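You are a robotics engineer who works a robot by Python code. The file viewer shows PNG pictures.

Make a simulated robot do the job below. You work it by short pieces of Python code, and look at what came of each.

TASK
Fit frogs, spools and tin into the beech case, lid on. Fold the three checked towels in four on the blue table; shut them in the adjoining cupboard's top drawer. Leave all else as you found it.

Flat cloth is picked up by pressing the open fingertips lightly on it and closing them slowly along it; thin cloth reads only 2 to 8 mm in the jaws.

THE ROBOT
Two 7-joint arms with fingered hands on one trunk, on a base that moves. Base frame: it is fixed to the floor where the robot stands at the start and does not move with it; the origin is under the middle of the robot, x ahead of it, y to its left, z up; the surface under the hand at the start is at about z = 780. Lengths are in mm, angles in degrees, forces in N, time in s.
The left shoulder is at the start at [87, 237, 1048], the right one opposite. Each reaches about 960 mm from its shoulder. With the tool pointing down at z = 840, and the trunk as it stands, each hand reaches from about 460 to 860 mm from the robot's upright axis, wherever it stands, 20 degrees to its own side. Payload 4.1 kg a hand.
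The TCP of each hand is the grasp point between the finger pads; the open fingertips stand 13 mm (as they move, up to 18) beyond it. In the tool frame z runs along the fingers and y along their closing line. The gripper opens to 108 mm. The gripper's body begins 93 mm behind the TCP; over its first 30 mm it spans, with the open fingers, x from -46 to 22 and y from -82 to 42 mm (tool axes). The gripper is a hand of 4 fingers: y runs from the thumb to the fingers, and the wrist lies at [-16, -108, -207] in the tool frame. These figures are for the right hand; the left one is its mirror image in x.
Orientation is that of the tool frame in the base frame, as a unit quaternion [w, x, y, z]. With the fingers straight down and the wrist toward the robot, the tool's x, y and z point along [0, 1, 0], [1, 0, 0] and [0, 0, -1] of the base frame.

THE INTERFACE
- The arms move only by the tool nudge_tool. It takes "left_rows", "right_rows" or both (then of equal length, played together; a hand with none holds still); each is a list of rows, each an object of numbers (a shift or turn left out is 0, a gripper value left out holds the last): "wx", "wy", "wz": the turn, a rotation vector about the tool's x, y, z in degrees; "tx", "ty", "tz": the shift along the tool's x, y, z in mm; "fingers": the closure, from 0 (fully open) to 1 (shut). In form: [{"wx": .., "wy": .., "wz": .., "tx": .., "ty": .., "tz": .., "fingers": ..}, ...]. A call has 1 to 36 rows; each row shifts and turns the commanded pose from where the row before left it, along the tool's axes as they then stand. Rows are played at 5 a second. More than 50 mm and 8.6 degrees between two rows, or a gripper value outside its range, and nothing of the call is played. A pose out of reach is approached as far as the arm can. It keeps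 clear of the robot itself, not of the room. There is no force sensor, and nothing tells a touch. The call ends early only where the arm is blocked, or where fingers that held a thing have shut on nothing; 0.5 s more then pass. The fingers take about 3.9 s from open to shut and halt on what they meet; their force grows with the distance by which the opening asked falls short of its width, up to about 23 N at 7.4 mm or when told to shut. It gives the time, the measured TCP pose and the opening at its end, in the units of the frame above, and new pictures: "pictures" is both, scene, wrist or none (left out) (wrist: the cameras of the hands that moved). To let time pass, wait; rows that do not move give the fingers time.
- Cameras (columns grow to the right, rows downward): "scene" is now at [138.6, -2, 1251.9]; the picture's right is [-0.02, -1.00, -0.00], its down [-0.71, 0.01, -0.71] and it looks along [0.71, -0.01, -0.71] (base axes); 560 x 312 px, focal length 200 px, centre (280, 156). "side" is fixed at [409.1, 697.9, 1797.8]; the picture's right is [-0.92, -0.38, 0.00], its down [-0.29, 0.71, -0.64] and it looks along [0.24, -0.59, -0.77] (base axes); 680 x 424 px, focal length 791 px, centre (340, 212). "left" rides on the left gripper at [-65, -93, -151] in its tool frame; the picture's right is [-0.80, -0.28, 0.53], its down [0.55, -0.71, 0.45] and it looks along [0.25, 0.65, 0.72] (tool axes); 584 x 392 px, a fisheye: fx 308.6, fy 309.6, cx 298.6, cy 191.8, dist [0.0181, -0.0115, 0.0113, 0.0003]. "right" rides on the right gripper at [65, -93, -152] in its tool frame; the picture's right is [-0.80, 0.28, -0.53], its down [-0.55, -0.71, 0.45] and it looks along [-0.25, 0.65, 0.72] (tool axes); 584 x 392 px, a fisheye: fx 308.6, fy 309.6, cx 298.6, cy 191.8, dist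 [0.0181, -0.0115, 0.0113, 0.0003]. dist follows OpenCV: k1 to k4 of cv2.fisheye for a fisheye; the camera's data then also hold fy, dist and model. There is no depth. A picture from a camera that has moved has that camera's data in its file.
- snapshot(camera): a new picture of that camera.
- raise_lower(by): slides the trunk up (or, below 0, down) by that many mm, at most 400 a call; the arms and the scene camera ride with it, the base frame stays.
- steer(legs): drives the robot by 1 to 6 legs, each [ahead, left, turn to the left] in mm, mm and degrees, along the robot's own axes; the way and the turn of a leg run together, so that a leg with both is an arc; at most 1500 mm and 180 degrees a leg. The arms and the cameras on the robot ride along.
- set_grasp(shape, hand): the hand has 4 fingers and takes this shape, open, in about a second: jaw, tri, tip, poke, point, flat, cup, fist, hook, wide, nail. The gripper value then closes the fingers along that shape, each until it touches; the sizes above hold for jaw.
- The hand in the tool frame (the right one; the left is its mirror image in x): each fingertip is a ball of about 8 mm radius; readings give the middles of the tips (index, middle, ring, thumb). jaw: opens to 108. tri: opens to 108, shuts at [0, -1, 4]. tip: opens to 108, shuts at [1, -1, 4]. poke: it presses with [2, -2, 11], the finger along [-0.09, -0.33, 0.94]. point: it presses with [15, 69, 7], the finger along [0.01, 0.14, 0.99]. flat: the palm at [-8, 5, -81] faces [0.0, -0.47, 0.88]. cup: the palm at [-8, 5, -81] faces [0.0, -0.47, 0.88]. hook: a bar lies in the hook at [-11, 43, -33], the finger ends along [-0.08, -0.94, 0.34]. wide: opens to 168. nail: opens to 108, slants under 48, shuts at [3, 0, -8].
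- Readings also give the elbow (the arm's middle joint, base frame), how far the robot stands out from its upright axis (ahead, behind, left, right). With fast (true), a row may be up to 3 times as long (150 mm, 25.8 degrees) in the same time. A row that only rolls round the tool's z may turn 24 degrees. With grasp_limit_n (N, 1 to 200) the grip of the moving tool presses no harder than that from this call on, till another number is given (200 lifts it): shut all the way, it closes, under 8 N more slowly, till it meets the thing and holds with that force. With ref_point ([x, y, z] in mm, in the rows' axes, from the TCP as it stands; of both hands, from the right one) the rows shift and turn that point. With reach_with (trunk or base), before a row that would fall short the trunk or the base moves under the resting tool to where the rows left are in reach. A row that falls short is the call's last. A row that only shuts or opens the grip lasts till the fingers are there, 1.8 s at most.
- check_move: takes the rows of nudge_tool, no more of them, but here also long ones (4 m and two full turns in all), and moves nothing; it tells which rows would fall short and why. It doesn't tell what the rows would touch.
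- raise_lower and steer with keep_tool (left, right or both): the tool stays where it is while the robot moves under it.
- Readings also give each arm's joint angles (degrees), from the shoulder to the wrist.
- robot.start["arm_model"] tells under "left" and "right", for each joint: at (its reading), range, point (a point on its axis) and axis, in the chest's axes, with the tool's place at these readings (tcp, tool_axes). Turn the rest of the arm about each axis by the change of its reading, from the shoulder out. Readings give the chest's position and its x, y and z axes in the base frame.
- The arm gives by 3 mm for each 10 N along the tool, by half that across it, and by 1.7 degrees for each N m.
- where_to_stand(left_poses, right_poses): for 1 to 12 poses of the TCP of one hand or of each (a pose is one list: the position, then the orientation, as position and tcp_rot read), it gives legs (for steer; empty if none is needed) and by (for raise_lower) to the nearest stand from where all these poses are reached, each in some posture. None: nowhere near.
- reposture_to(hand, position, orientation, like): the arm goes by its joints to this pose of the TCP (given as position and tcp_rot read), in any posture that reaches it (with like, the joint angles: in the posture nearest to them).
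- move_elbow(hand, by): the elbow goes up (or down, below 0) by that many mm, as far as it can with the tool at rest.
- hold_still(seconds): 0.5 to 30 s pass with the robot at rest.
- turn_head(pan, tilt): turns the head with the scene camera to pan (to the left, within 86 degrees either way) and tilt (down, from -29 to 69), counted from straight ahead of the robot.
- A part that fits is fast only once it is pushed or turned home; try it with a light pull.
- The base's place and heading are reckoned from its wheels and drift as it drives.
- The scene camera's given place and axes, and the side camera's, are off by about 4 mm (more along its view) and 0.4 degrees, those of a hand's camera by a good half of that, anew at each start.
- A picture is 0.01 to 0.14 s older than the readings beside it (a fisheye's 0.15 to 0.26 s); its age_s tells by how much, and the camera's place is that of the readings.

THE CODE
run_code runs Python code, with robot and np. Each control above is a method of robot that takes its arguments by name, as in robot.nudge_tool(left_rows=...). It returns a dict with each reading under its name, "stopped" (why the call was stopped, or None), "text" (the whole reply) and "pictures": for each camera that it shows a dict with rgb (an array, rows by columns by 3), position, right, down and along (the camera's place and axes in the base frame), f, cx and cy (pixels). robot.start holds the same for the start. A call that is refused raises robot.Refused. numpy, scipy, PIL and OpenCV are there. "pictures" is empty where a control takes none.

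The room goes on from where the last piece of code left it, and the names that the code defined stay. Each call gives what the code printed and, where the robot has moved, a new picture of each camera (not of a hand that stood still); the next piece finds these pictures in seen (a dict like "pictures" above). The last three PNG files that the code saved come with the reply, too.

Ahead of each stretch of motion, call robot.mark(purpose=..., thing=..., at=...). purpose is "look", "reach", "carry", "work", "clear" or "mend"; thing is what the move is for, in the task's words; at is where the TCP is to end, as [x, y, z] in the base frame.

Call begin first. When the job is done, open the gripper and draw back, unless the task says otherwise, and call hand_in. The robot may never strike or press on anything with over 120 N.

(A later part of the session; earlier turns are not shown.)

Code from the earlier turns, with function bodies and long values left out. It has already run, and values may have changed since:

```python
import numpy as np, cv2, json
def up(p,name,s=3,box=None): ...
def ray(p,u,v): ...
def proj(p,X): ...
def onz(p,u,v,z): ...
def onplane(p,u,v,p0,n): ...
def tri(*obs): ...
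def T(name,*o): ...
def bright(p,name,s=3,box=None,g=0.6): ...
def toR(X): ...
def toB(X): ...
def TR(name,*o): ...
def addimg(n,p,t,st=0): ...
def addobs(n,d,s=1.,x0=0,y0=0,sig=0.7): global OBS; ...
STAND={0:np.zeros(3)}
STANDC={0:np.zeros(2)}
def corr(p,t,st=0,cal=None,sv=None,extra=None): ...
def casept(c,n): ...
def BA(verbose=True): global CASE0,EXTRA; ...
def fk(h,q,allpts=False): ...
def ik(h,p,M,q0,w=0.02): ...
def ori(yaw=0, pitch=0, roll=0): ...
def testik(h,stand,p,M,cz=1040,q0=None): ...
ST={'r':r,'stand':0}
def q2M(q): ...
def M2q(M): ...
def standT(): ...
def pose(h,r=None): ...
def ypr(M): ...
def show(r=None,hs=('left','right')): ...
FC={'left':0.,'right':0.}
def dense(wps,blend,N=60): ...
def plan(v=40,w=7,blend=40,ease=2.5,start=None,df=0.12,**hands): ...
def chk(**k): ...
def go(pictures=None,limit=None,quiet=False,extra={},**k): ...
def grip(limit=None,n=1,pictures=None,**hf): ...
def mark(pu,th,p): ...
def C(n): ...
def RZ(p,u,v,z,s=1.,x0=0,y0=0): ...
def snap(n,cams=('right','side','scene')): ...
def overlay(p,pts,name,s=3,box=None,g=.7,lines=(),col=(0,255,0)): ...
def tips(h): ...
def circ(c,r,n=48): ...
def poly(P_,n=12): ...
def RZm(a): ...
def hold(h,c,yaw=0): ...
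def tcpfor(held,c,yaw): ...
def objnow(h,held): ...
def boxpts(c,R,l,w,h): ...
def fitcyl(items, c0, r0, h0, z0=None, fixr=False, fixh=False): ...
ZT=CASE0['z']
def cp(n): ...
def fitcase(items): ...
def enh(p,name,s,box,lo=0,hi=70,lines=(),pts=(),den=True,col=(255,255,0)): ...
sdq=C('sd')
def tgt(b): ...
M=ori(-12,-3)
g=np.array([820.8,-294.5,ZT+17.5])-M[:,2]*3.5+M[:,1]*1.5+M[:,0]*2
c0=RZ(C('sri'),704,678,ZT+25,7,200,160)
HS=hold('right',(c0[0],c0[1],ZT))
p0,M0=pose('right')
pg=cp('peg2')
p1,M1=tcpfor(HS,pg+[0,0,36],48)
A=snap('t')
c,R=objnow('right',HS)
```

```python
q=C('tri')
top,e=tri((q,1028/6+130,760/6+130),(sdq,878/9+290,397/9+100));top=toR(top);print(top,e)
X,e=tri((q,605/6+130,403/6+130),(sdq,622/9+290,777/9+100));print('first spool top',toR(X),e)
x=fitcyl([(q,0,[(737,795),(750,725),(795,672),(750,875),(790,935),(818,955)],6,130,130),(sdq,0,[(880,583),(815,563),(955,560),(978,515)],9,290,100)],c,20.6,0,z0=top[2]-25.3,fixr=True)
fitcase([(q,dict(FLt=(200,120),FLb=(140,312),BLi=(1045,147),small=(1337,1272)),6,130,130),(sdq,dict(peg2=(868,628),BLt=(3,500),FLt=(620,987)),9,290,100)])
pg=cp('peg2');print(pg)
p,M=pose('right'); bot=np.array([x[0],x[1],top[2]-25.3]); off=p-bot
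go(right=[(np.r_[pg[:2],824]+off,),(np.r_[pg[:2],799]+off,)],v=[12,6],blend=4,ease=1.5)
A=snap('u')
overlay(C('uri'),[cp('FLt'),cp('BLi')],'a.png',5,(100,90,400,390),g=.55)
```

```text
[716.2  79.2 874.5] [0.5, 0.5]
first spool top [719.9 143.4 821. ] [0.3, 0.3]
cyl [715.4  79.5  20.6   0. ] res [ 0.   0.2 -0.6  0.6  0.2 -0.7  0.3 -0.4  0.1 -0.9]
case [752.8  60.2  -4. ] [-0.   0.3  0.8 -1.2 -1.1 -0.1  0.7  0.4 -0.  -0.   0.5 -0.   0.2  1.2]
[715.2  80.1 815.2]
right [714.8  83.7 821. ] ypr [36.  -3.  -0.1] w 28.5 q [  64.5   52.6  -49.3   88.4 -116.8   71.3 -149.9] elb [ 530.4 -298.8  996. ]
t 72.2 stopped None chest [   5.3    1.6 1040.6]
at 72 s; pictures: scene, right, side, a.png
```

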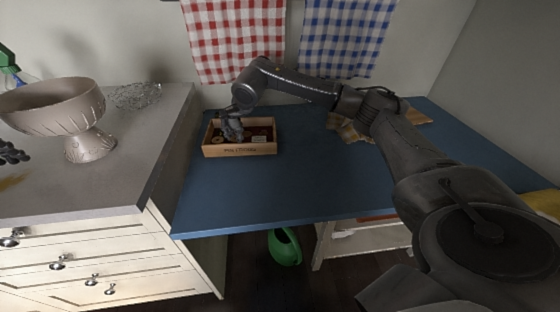

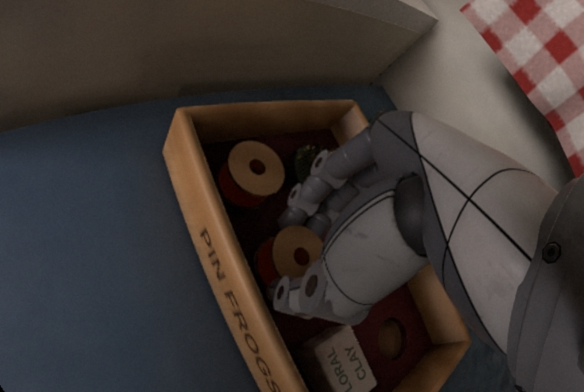

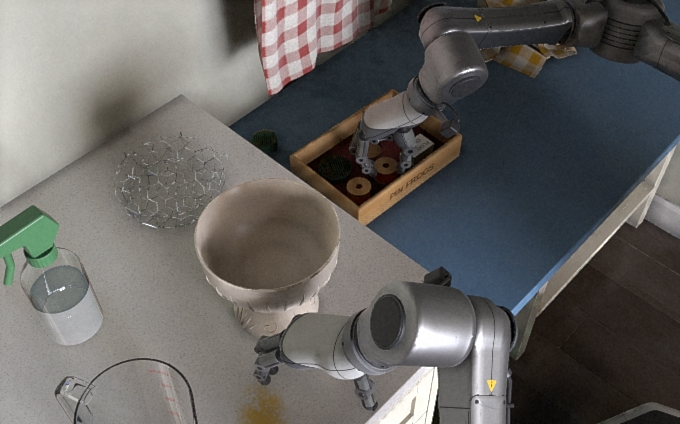

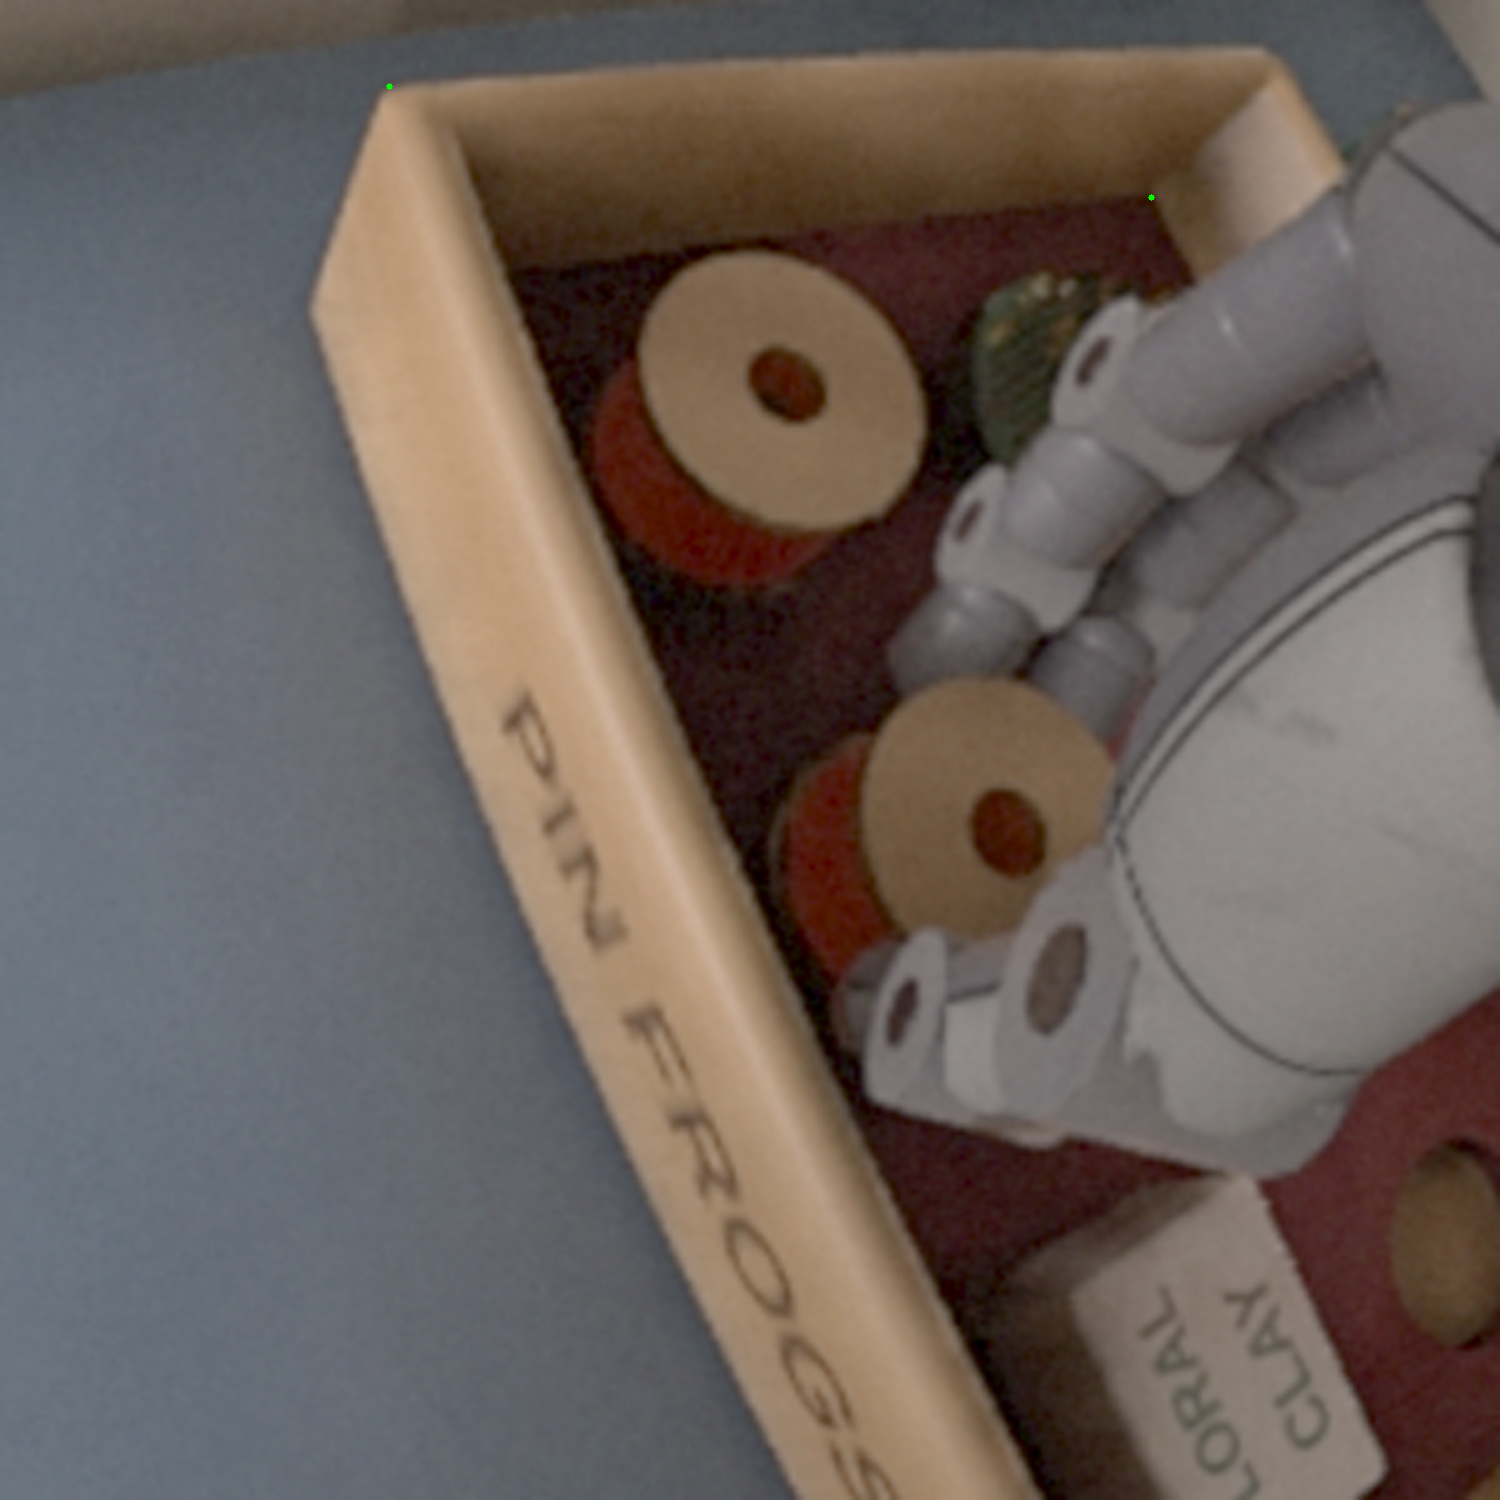

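```python
p,M=pose('right')
go(right=[(p-[0,0,2.5],)],v=4,ease=0,quiet=True)
mark('clear','second spool',p+[0,0,50])
r=robot.nudge_tool(right_rows=[dict(ty=1.0,fingers=0.61)]);ST['r']=r;FC['right']=.61;print(r['right_grip_width'])
p,M=pose('right')
pl,Ml=pose('left')
L1=toR([405,370,985])
chk(left=[(pl+[-20,0,10],),(L1,)],right=[(p+[0,0,25],),(p+[0,0,50],)])
go(left=[(pl+[-30,0,15],),(L1,)],right=[(p+[0,0,30],),(p+[0,0,52],)],v=[15,40])
A=snap('v')
X,e=tri((C('fri'),220,17),(C('sd'),176/7+240,425/7+80));print(toR(X),e)
bright(C('fri'),'b.png',12,(180,0,260,60),g=.5)
overlay(C('vri'),[cp('peg1')+[0,0,5],cp('peg2')+[0,0,5],cp('FLt'),cp('BLi')],'a.png',5,(100,90,400,390),g=.55)
```

```text
32.3
8 rows: left hand would fall short: row 5, 6, 7, 8 (row 5: joint 4 at its end (1 is at the shoulder); short by 17.0 mm and 0.0 degrees; another posture of the arm reaches the last pose; with reach_with the robot looks for a place from which the rows are in reach)
left fingertips at the last pose, as now bent (base frame): [[465.0, 361.0, 982.0], [466.0, 380.0, 982.0], [466.0, 398.0, 986.0], [343.0, 377.0, 983.0]]
right fingertips at the last pose, as now bent (base frame): [[718.0, -154.0, 864.0], [726.0, -172.0, 863.0], [705.0, -196.0, 939.0], [674.0, -179.0, 867.0]]
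left [336.6 488.6 981.1] ypr [20.2 -0.   0. ] w 107.5 q [ 32.6  80.   -0.5 144.3  77.  -97.1  62. ] elb [ -19.6  635.  1018. ]
right [715.6  85.  862.8] ypr [36.  -3.  -0.1] w 41.9 q [  67.6   53.   -47.2   87.8 -114.5   75.2 -150.9] elb [ 534.1 -294.3 1014. ]
t 76.3 stopped None chest [   4.7    1.7 1039. ]
[933.1 159.  795.7] [1.0, 1.0]
at 76 s; pictures: scene, right, left, side, b.png, a.png
```

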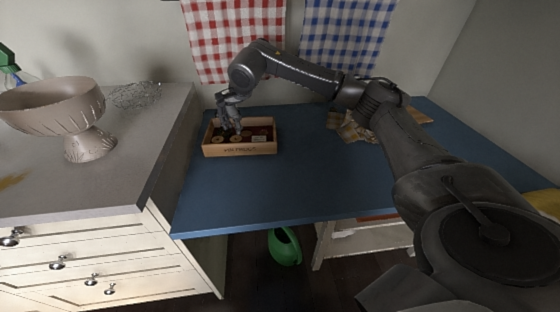

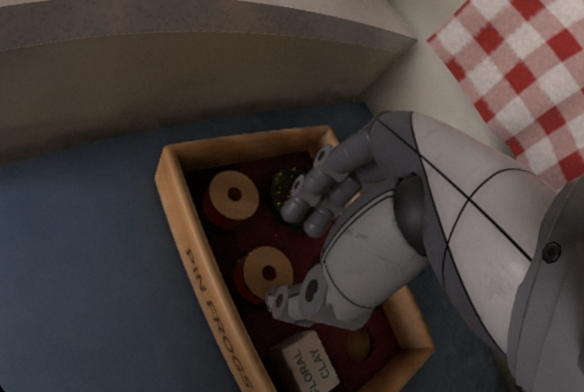

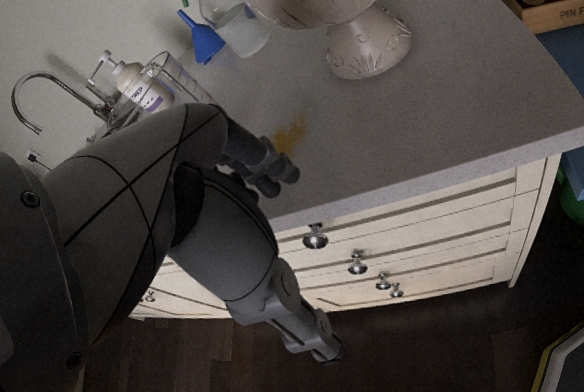

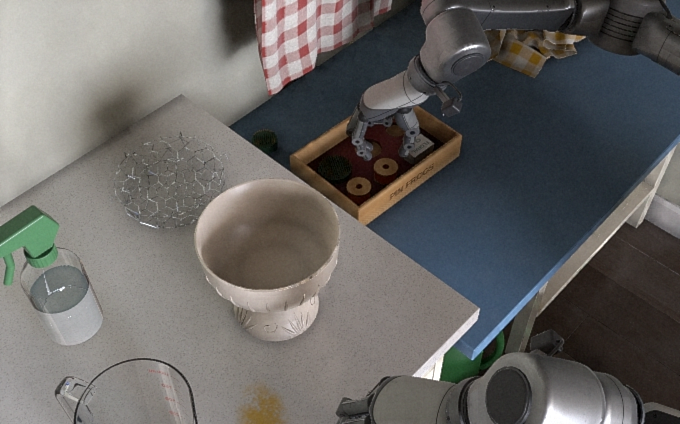

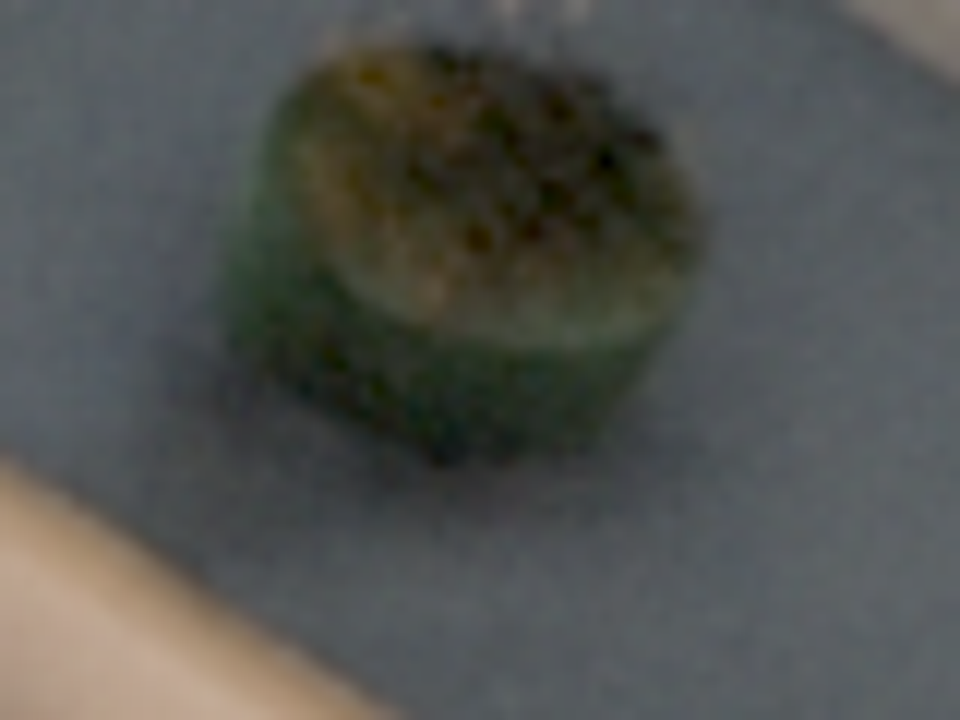

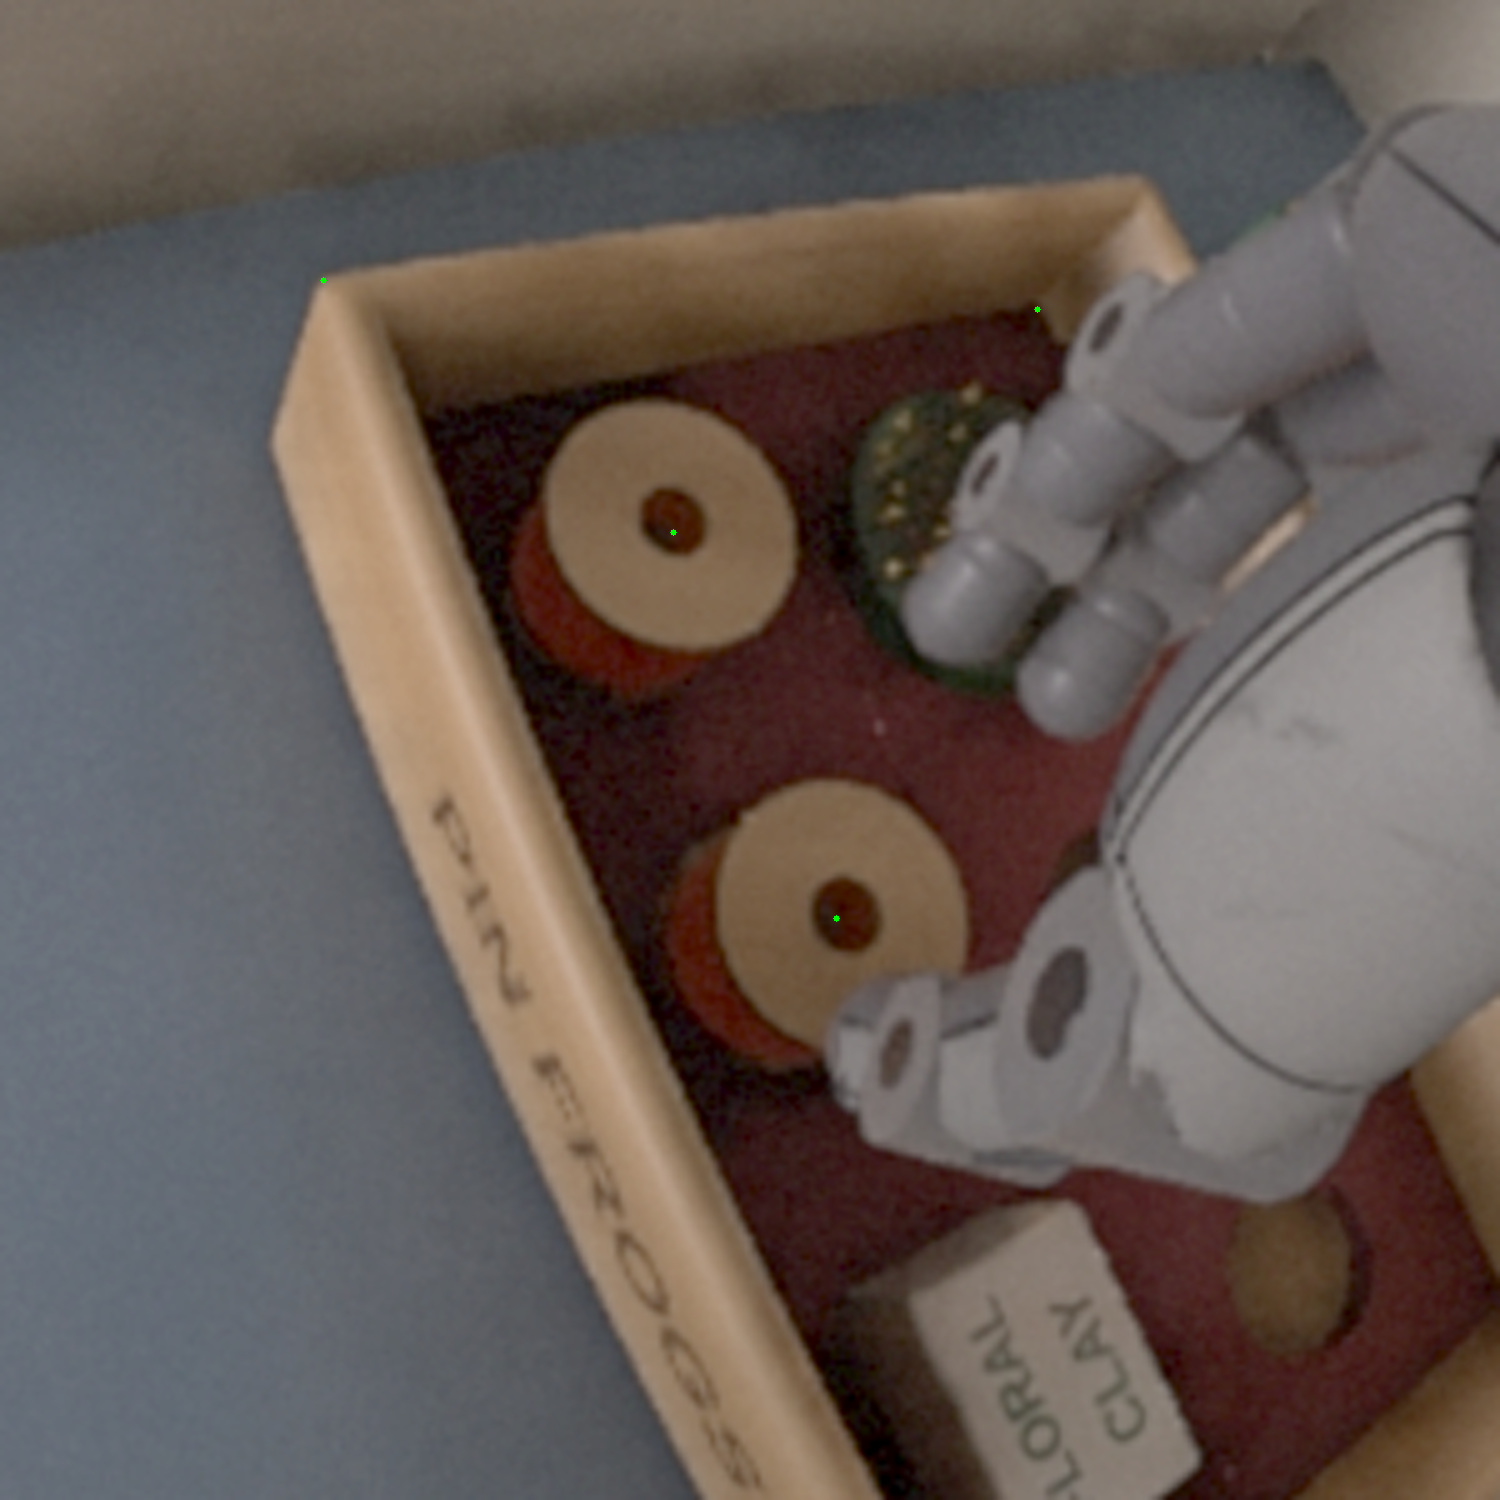

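```python
poses=dict(mid=((933,159,799),ori(25)),midh=((915,150,850),ori(25)),midp=((784,47,806),ori(-4)),small=((906,-343,799),ori(-25)),smallp=((779,-22,806),ori(10)),lid=((750,-640,810),ori(-45)),tow=((700,-560,840),ori(-45)))
for stand in [(70,20,32),(85,20,28),(90,40,28)]:
    print(stand,'left tcp',RZm(stand[2]-20.4)@np.array([336.6,488.6,0])+[stand[0],stand[1],0])
    for n,(p,M) in poses.items():
        q,e,pts=testik('right',stand,p,M); print('  ',n,round(e,1),q,'elb',pts[3])
```

```text
(70, 20, 32) left tcp [301.5 566.3   0. ]
   mid 0.0 [  62.9   52.8  -46.2   61.5 -121.4   63.3 -153.5] elb [ 647.8 -171.3  991.4]
   midh 0.0 [  64.9   56.8  -45.2   68.  -119.8   68.9 -151.1] elb [ 648.5 -190.  1015.1]
   midp 0.0 [  54.    70.3  -45.7  105.9 -130.4   89.8 -101.5] elb [ 618.7 -290.1 1014.6]
   small 0.0 [  39.8  101.4  -59.4   75.6 -103.7   49.4 -122.8] elb [ 510.3 -424.8 1119.4]
   smallp 0.0 [  46.5   85.3  -45.4  110.1 -121.7   69.7 -115.7] elb [ 572.4 -369.9 1058.1]
   lid 0.0 [  71.5  123.7 -122.1   67.9  -71.6   28.5 -144.7] elb [ 387.1 -476.7 1175.2]
   tow 0.0 [  68.5  134.9 -105.7   91.   -97.4   40.2 -120.8] elb [ 319.4 -482.1 1202.9]
(85, 20, 28) left tcp [354.  548.8   0. ]
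   mid 0.0 [  65.5   47.8  -47.6   61.2 -122.9   64.1 -152.6] elb [ 652.4 -174.5  989.4]
   midh 0.0 [  67.6   51.7  -46.6   67.8 -121.2   69.7 -150.2] elb [ 653.8 -193.  1013.1]
   midp 0.0 [  56.9   64.5  -46.9  105.9 -132.1   92.4 -101.7] elb [ 626.5 -291.3 1002.9]
   small 0.0 [  40.6   96.9  -53.6   77.9 -109.1   54.6 -121.7] elb [ 511.5 -444.4 1100.2]
   smallp 0.0 [  48.9   78.8  -44.5  110.7 -124.    74.4 -116.5] elb [ 581.9 -375.5 1034.6]
   lid 0.0 [  58.2  120.8 -108.3   71.6  -73.8   27.9 -140.1] elb [ 389.4 -487.5 1185. ]
   tow 0.0 [  63.7  131.7  -99.5   93.9  -98.9   40.6 -117.3] elb [ 322.7 -493.  1209.4]
(90, 40, 28) left tcp [359.  568.8   0. ]
   mid 0.0 [  63.8   50.6  -47.2   64.9 -122.2   64.3 -152. ] elb [ 654.9 -176.2  988.8]
   midh 0.0 [  65.9   54.5  -46.    71.1 -120.3   69.9 -149.8] elb [ 655.5 -193.9 1012.6]
   midp 0.0 [  55.2   67.5  -46.2  108.3 -131.1   91.3 -101.6] elb [ 623.4 -290.9 1007.7]
   small 0.0 [  40.1   99.   -56.    77.3 -106.3   51.5 -123.5] elb [ 508.1 -429.3 1109. ]
   smallp 0.0 [  47.4   82.3  -44.7  112.2 -122.6   71.7 -116.5] elb [ 574.4 -372.  1046.8]
   lid 0.0 [  62.6  120.8 -114.6   68.7  -68.    26.7 -146.9] elb [ 392.1 -470.2 1179.8]
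   tow 0.0 [  65.8  132.5 -102.7   91.3  -96.5   39.  -121.9] elb [ 321.3 -475.5 1205.6]
at 76 s; pictures: none, as the robot has not moved
```

```python
mark('reach','middle frog',pose('right')[0])
r=robot.steer(legs=[[73,-6,10]],keep_tool='right');ST['r']=r;print(r['robot x, y, heading'],r['stopped'])
STAND[1]=np.zeros(3);STANDC[1]=np.array(r['robot x, y, heading'][:2]);ST['stand']=1
show()
A=snap('w')
overlay(C('wri'),[cp('FLt'),cp('BLi')],'a.png',5,(100,90,400,390),g=.55)
bright(A['scene'],'b.png',3,g=.7)
bright(A['side'],'c.png',6,(280,60,480,240),g=.7)
```

```text
[72.3, 2.2, 9.7] None
left [315.4 565.  981.5] ypr [30.2 -0.   0. ] w 107.5 q [ 32.8  80.   -0.9 144.1  76.9 -97.1  61.9] elb [ -59.6  647.9 1019. ]
right [714.9  84.1 864.1] ypr [36.2 -2.9 -0. ] w 41.9 q [  56.4   74.6  -42.1  110.9 -111.    74.9 -137.4] elb [ 601.9 -316.  1041. ]
t 78.5 stopped None chest [  71.4   27.7 1039. ]
at 79 s; pictures: scene, left, side, a.png, b.png, c.png
```

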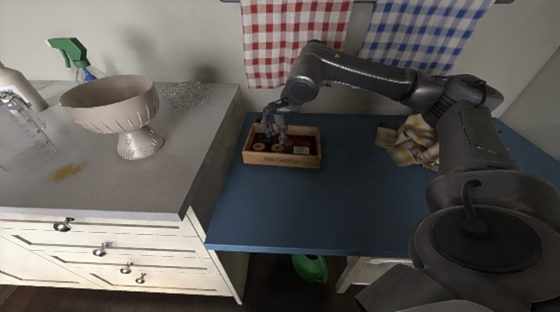

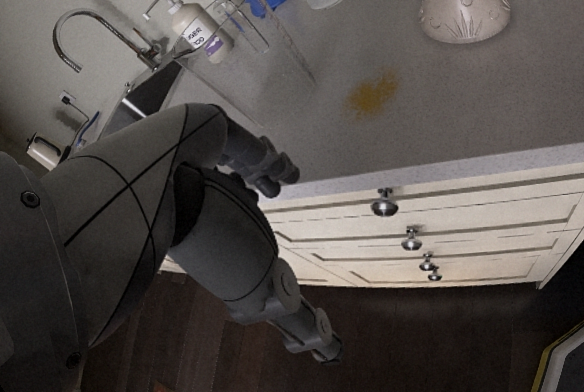

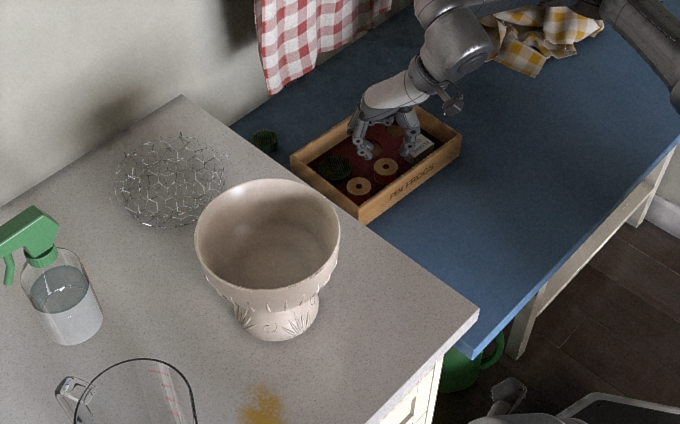

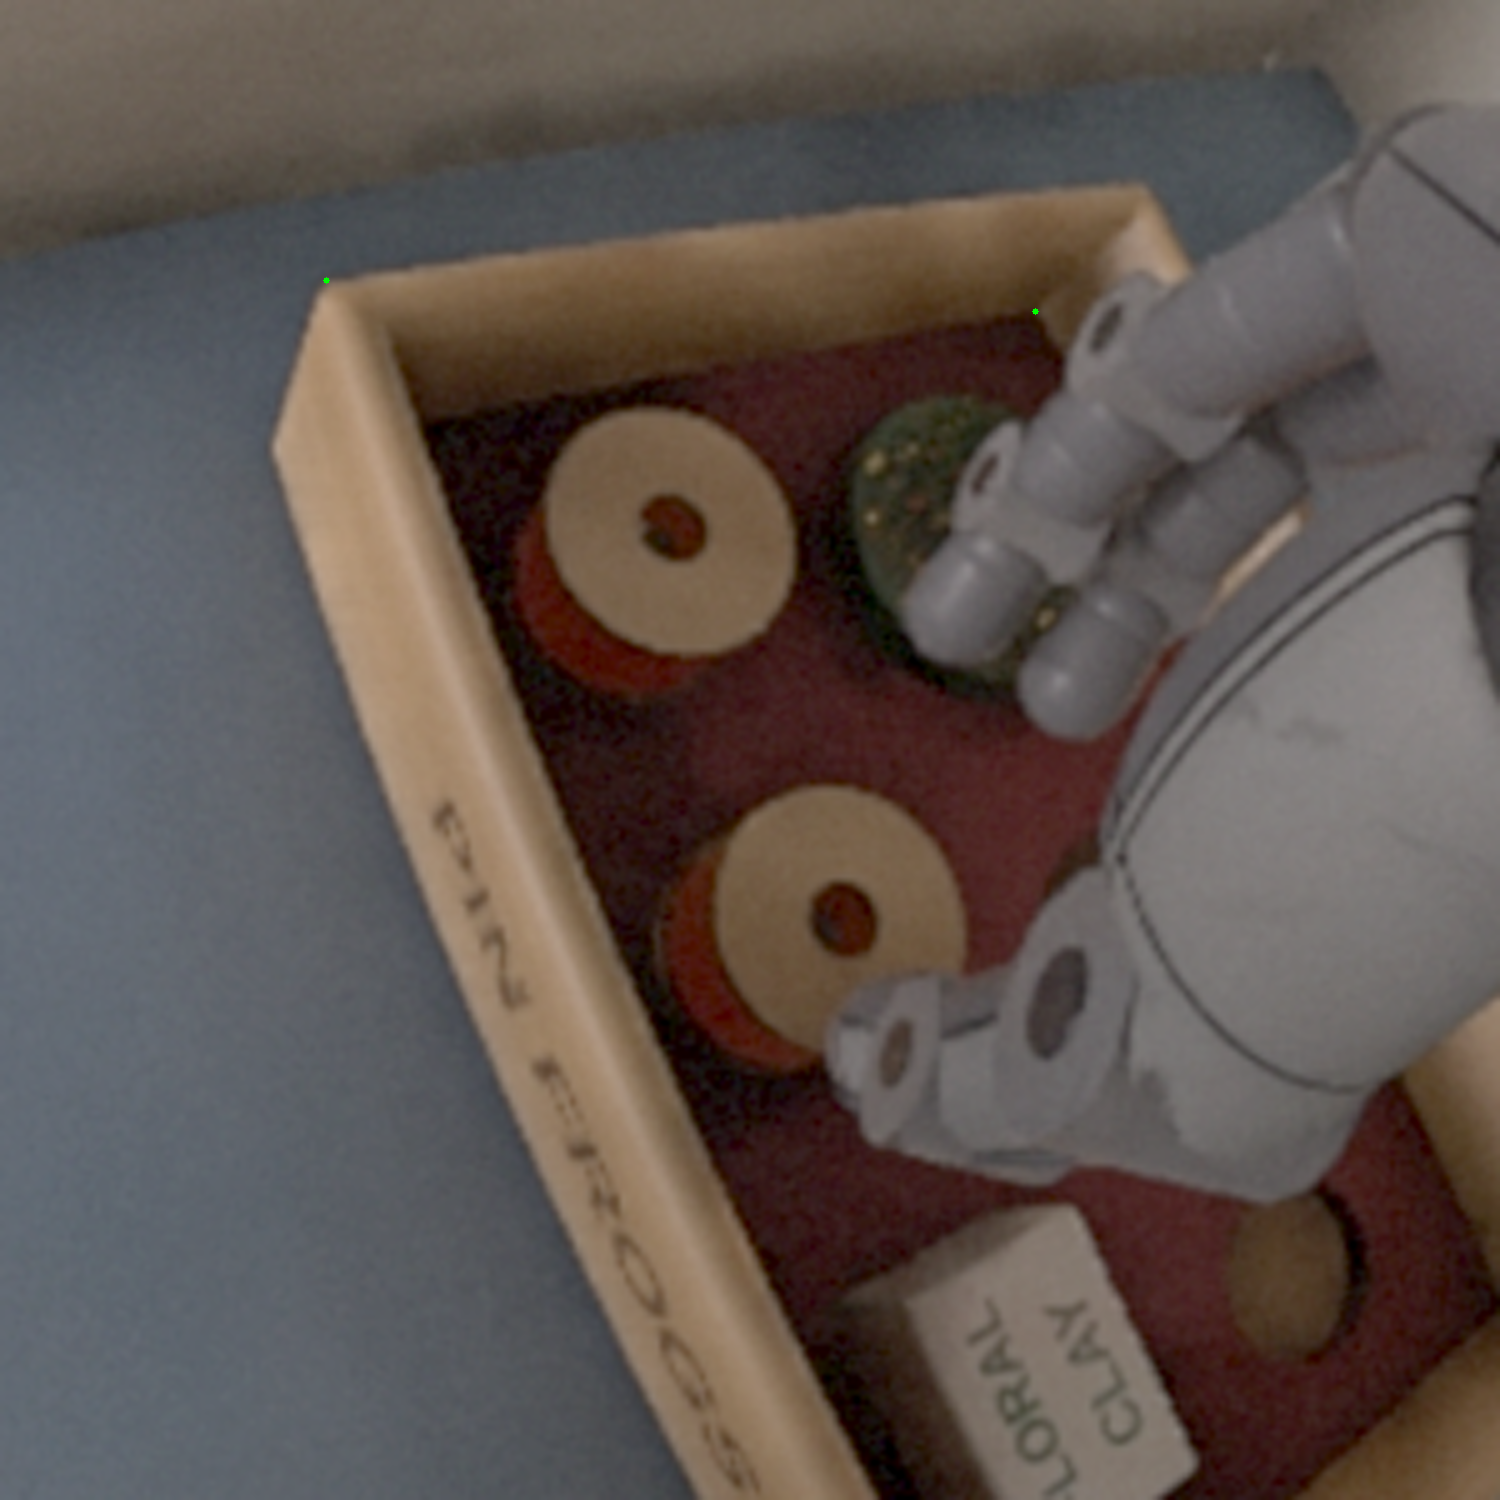

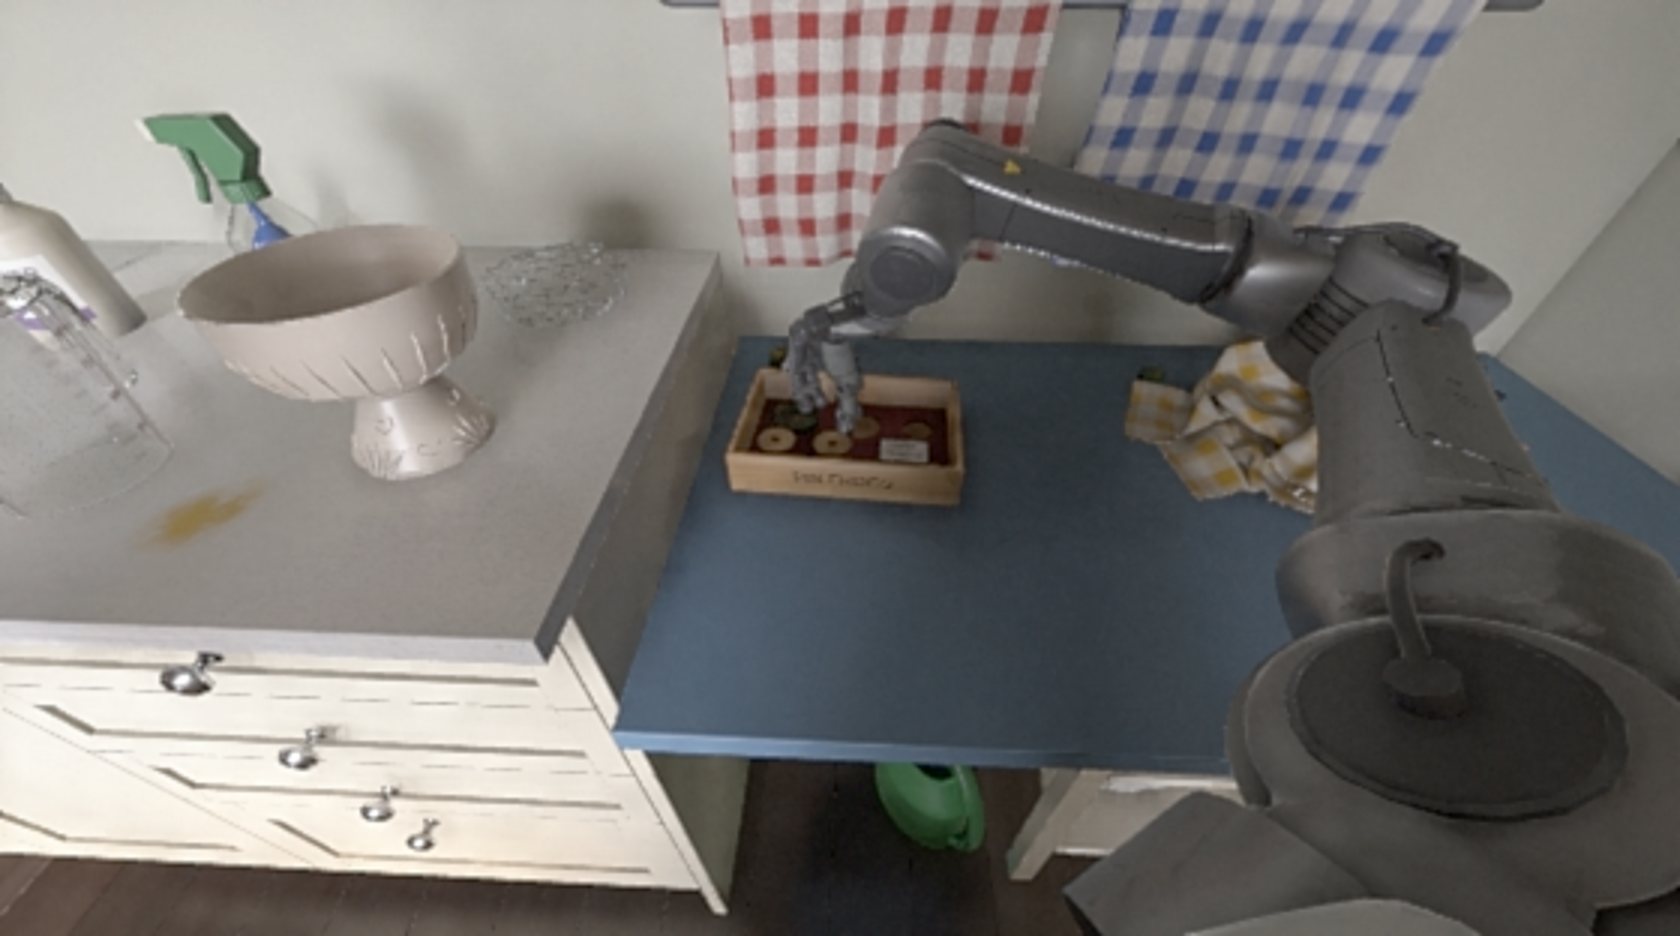

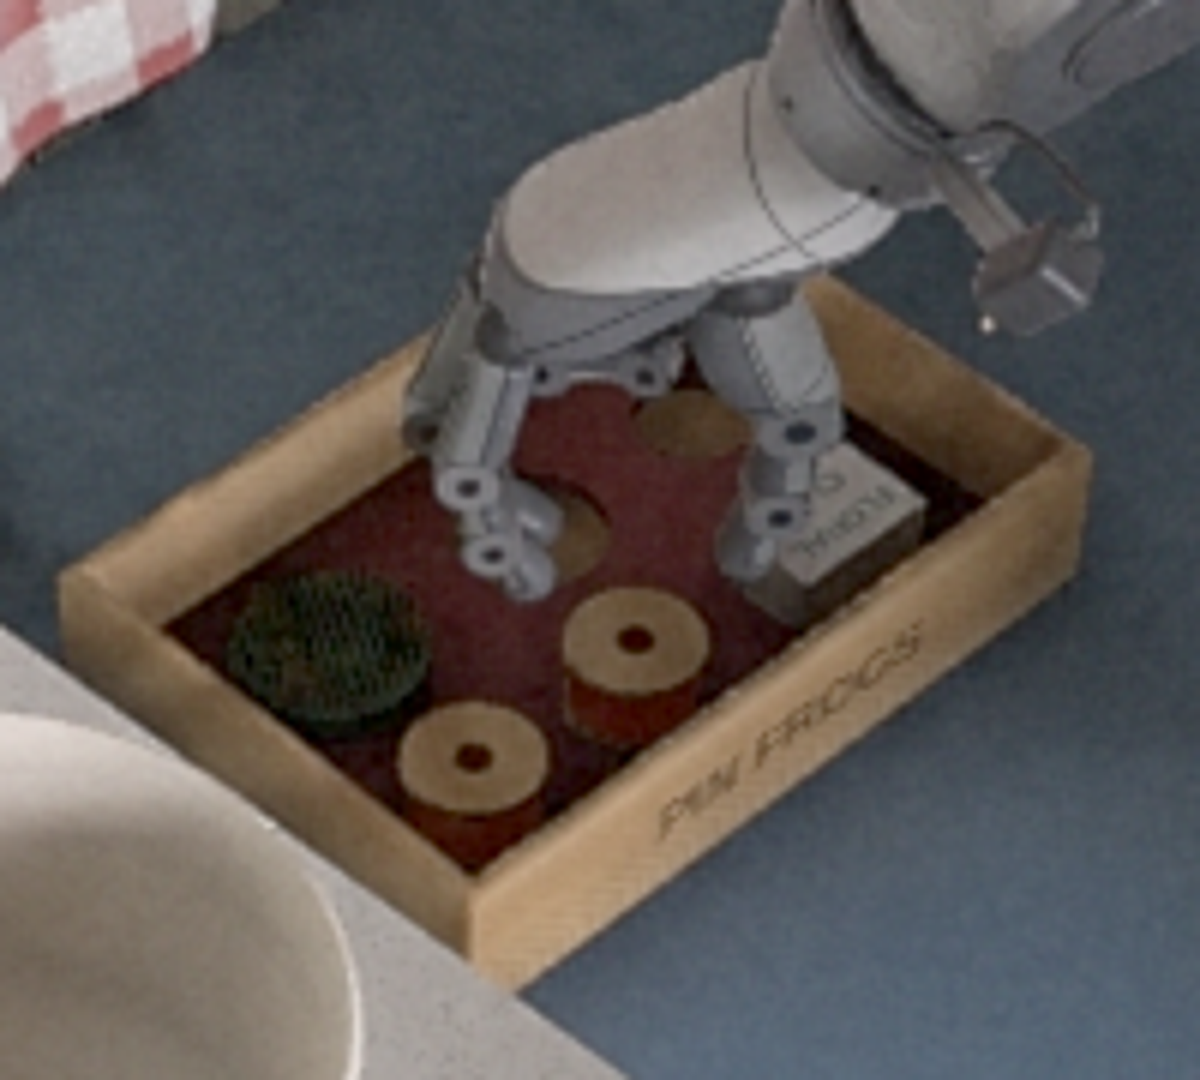

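```python
def go2(**k):
    kk={a:b for a,b in k.items() if a not in('pictures','limit','quiet','extra')}
    rows,path=plan(**kk); t=robot.check_move(**{a:b[:36] for a,b in rows.items()})['text']
    if 'every row is in reach' not in t: print('NOT MOVED:',t[:400]); raise RuntimeError('out of reach')
    return go(**k)
hv=np.array([926,156,848.])
chk(right=[((850,128,864),ori(28,8),.45),(hv,ori(25,6),.42),((933,159,799),ori(25,2))])
mark('reach','middle frog',hv)
go2(right=[((850,128,864),ori(28,8),.45),(hv,ori(25,6),.42)],v=[35,22])
A=snap('x')
bright(A['right'],'a.png',7,(180,170,370,360),g=.55)
bright(A['side'],'c.png',10,(220,70,330,180),g=.6)
```

```text
10 rows: every row is in reach
right fingertips at the last pose, as now bent (base frame): [[959.0, -164.0, 796.0], [960.0, -183.0, 796.0], [923.0, -204.0, 858.0], [901.0, -180.0, 794.0]]
right [926.3 156.5 847.5] ypr [25.2  5.8  0.1] w 62.4 q [  65.1   56.4  -46.3   70.2 -123.    63.2 -148.6] elb [ 641.5 -198.8 1011. ]
t 81.2 stopped None chest [  72.2   28.4 1039. ]
at 81 s; pictures: scene, right, side, a.png, c.png
```

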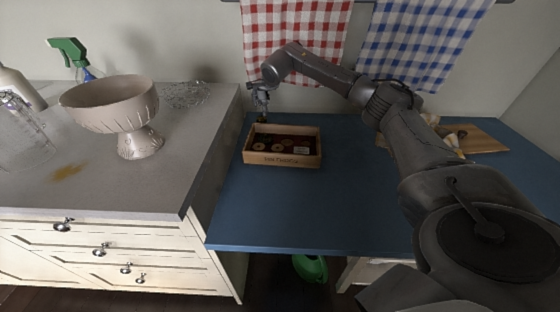

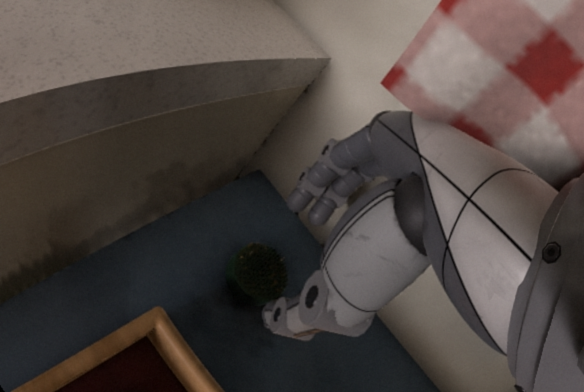

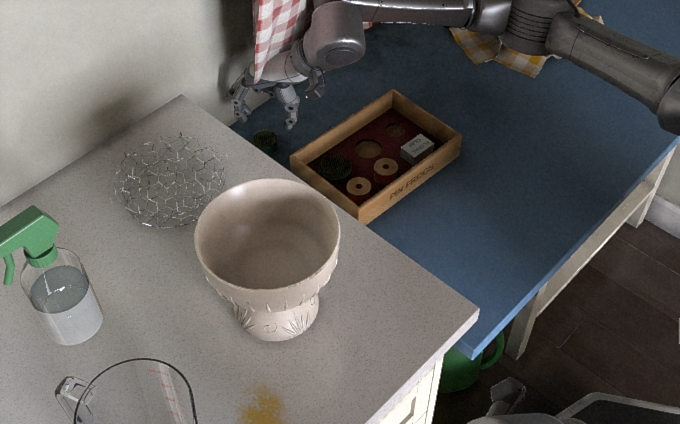

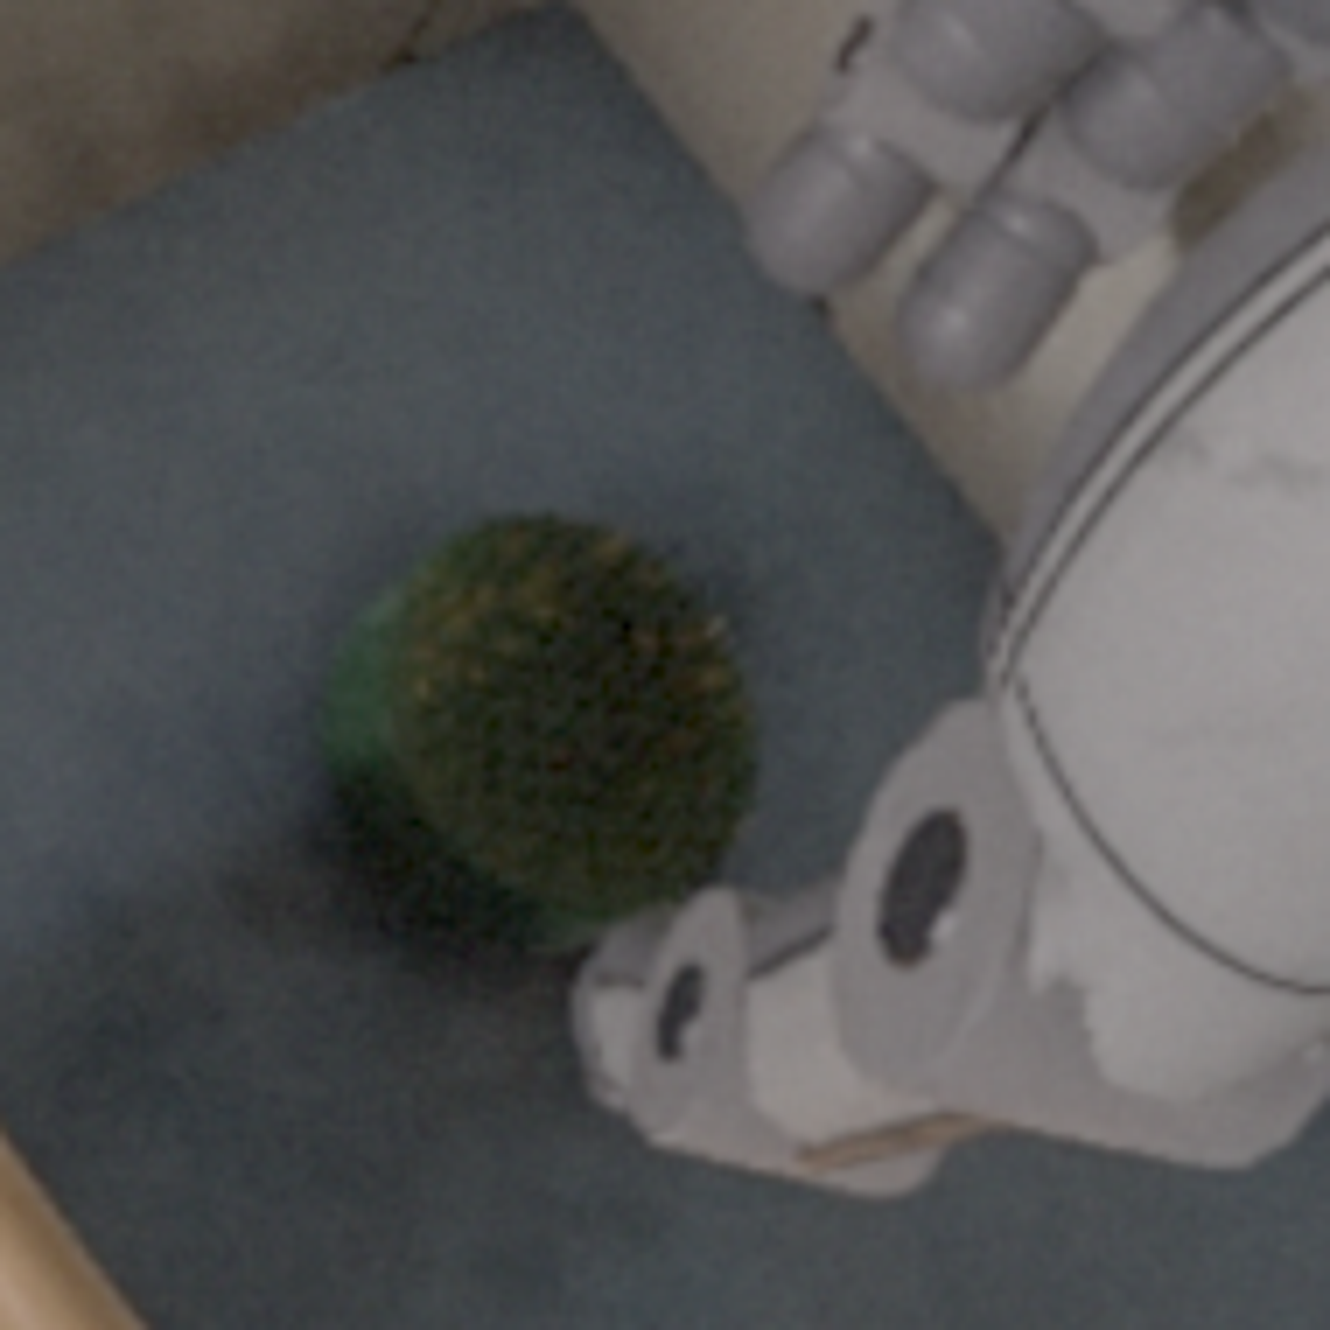

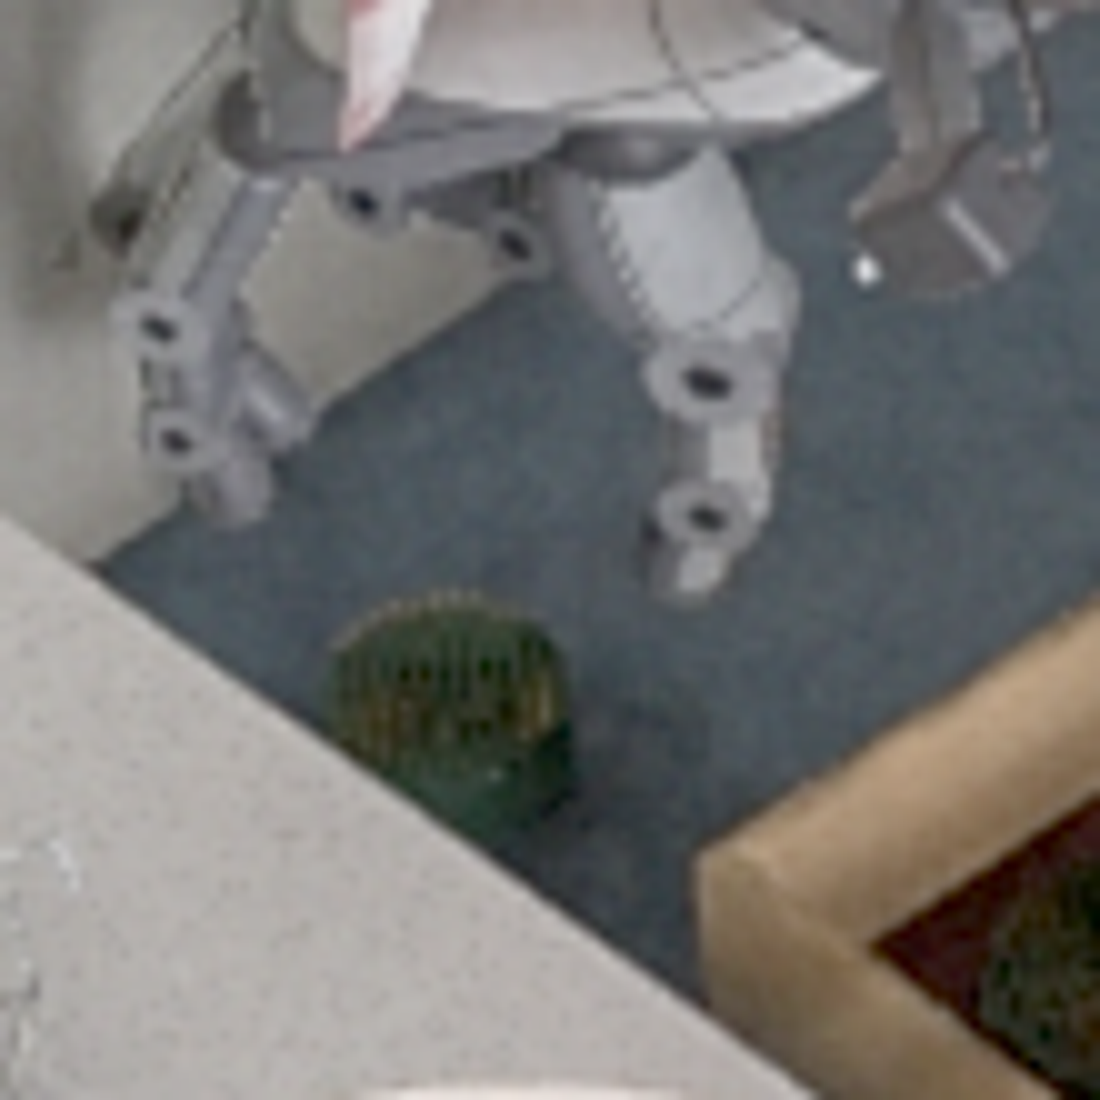

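```python
q=C('xri')
x=fitcyl([(q,0,[(320,720),(345,635),(335,800),(545,955)],7,180,170),(q,1,[(385,690),(400,600),(470,530),(540,513),(410,800),(490,878),(580,918),(690,595),(745,710)],7,180,170),(sdq,1,[(330,700),(572,700),(450,787),(530,765)],10,220,70),(sdq,0,[(500,842),(555,805)],10,220,70)],(933,159),22.2,16.2)
M=ori(25,1); g=np.array([x[0],x[1],ZT+13.4])-M[:,2]*3.5+M[:,1]*1.5
print(g)
go2(right=[(g+[0,0,25],M,.44),(g,)],v=[16,10],blend=10)
print(tips('right'))
grip(right=1,limit=12);print(tips('right'))
A=snap('y')
bright(A['right'],'a.png',7,(200,160,390,350),g=.5)
```

```text
cyl [933.3 158.2  22.6  15.6] res [ 0.1  0.3 -0.3  0.4 -1.1 -0.6 -0.1  0.8  0.3 -0.6  0.3  0.2 -0.5 -0.6 -0.4  1.1  1.   1.1  0.1]
[934.6 158.8 799.5]
right [935.3 158.8 799.2] ypr [24.7  1.2  0. ] w 61.4 q [  64.4   52.3  -47.9   62.  -121.4   61.9 -152.6] elb [ 642.3 -175.1  994. ]
t 83.4 stopped None chest [  72.3   28.5 1039. ]
[[966.  182.9 795.7]
 [973.5 167.  796.3]
 [937.7 130.2 859. ]
 [902.5 139.4 794.9]]
right w 38.1 [[10.1, 26.5, 3.8], [-9.4, 25.0, 4.0], [-27.1, -7.9, -63.9], [-2.1, -29.9, 2.8]] [935.2 158.3 799.1] None
[[955.1 178.6 795.9]
 [961.9 160.2 795.6]
 [938.1 129.8 862.8]
 [908.9 143.9 795.7]]
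at 85 s; pictures: scene, right, side, a.png
```

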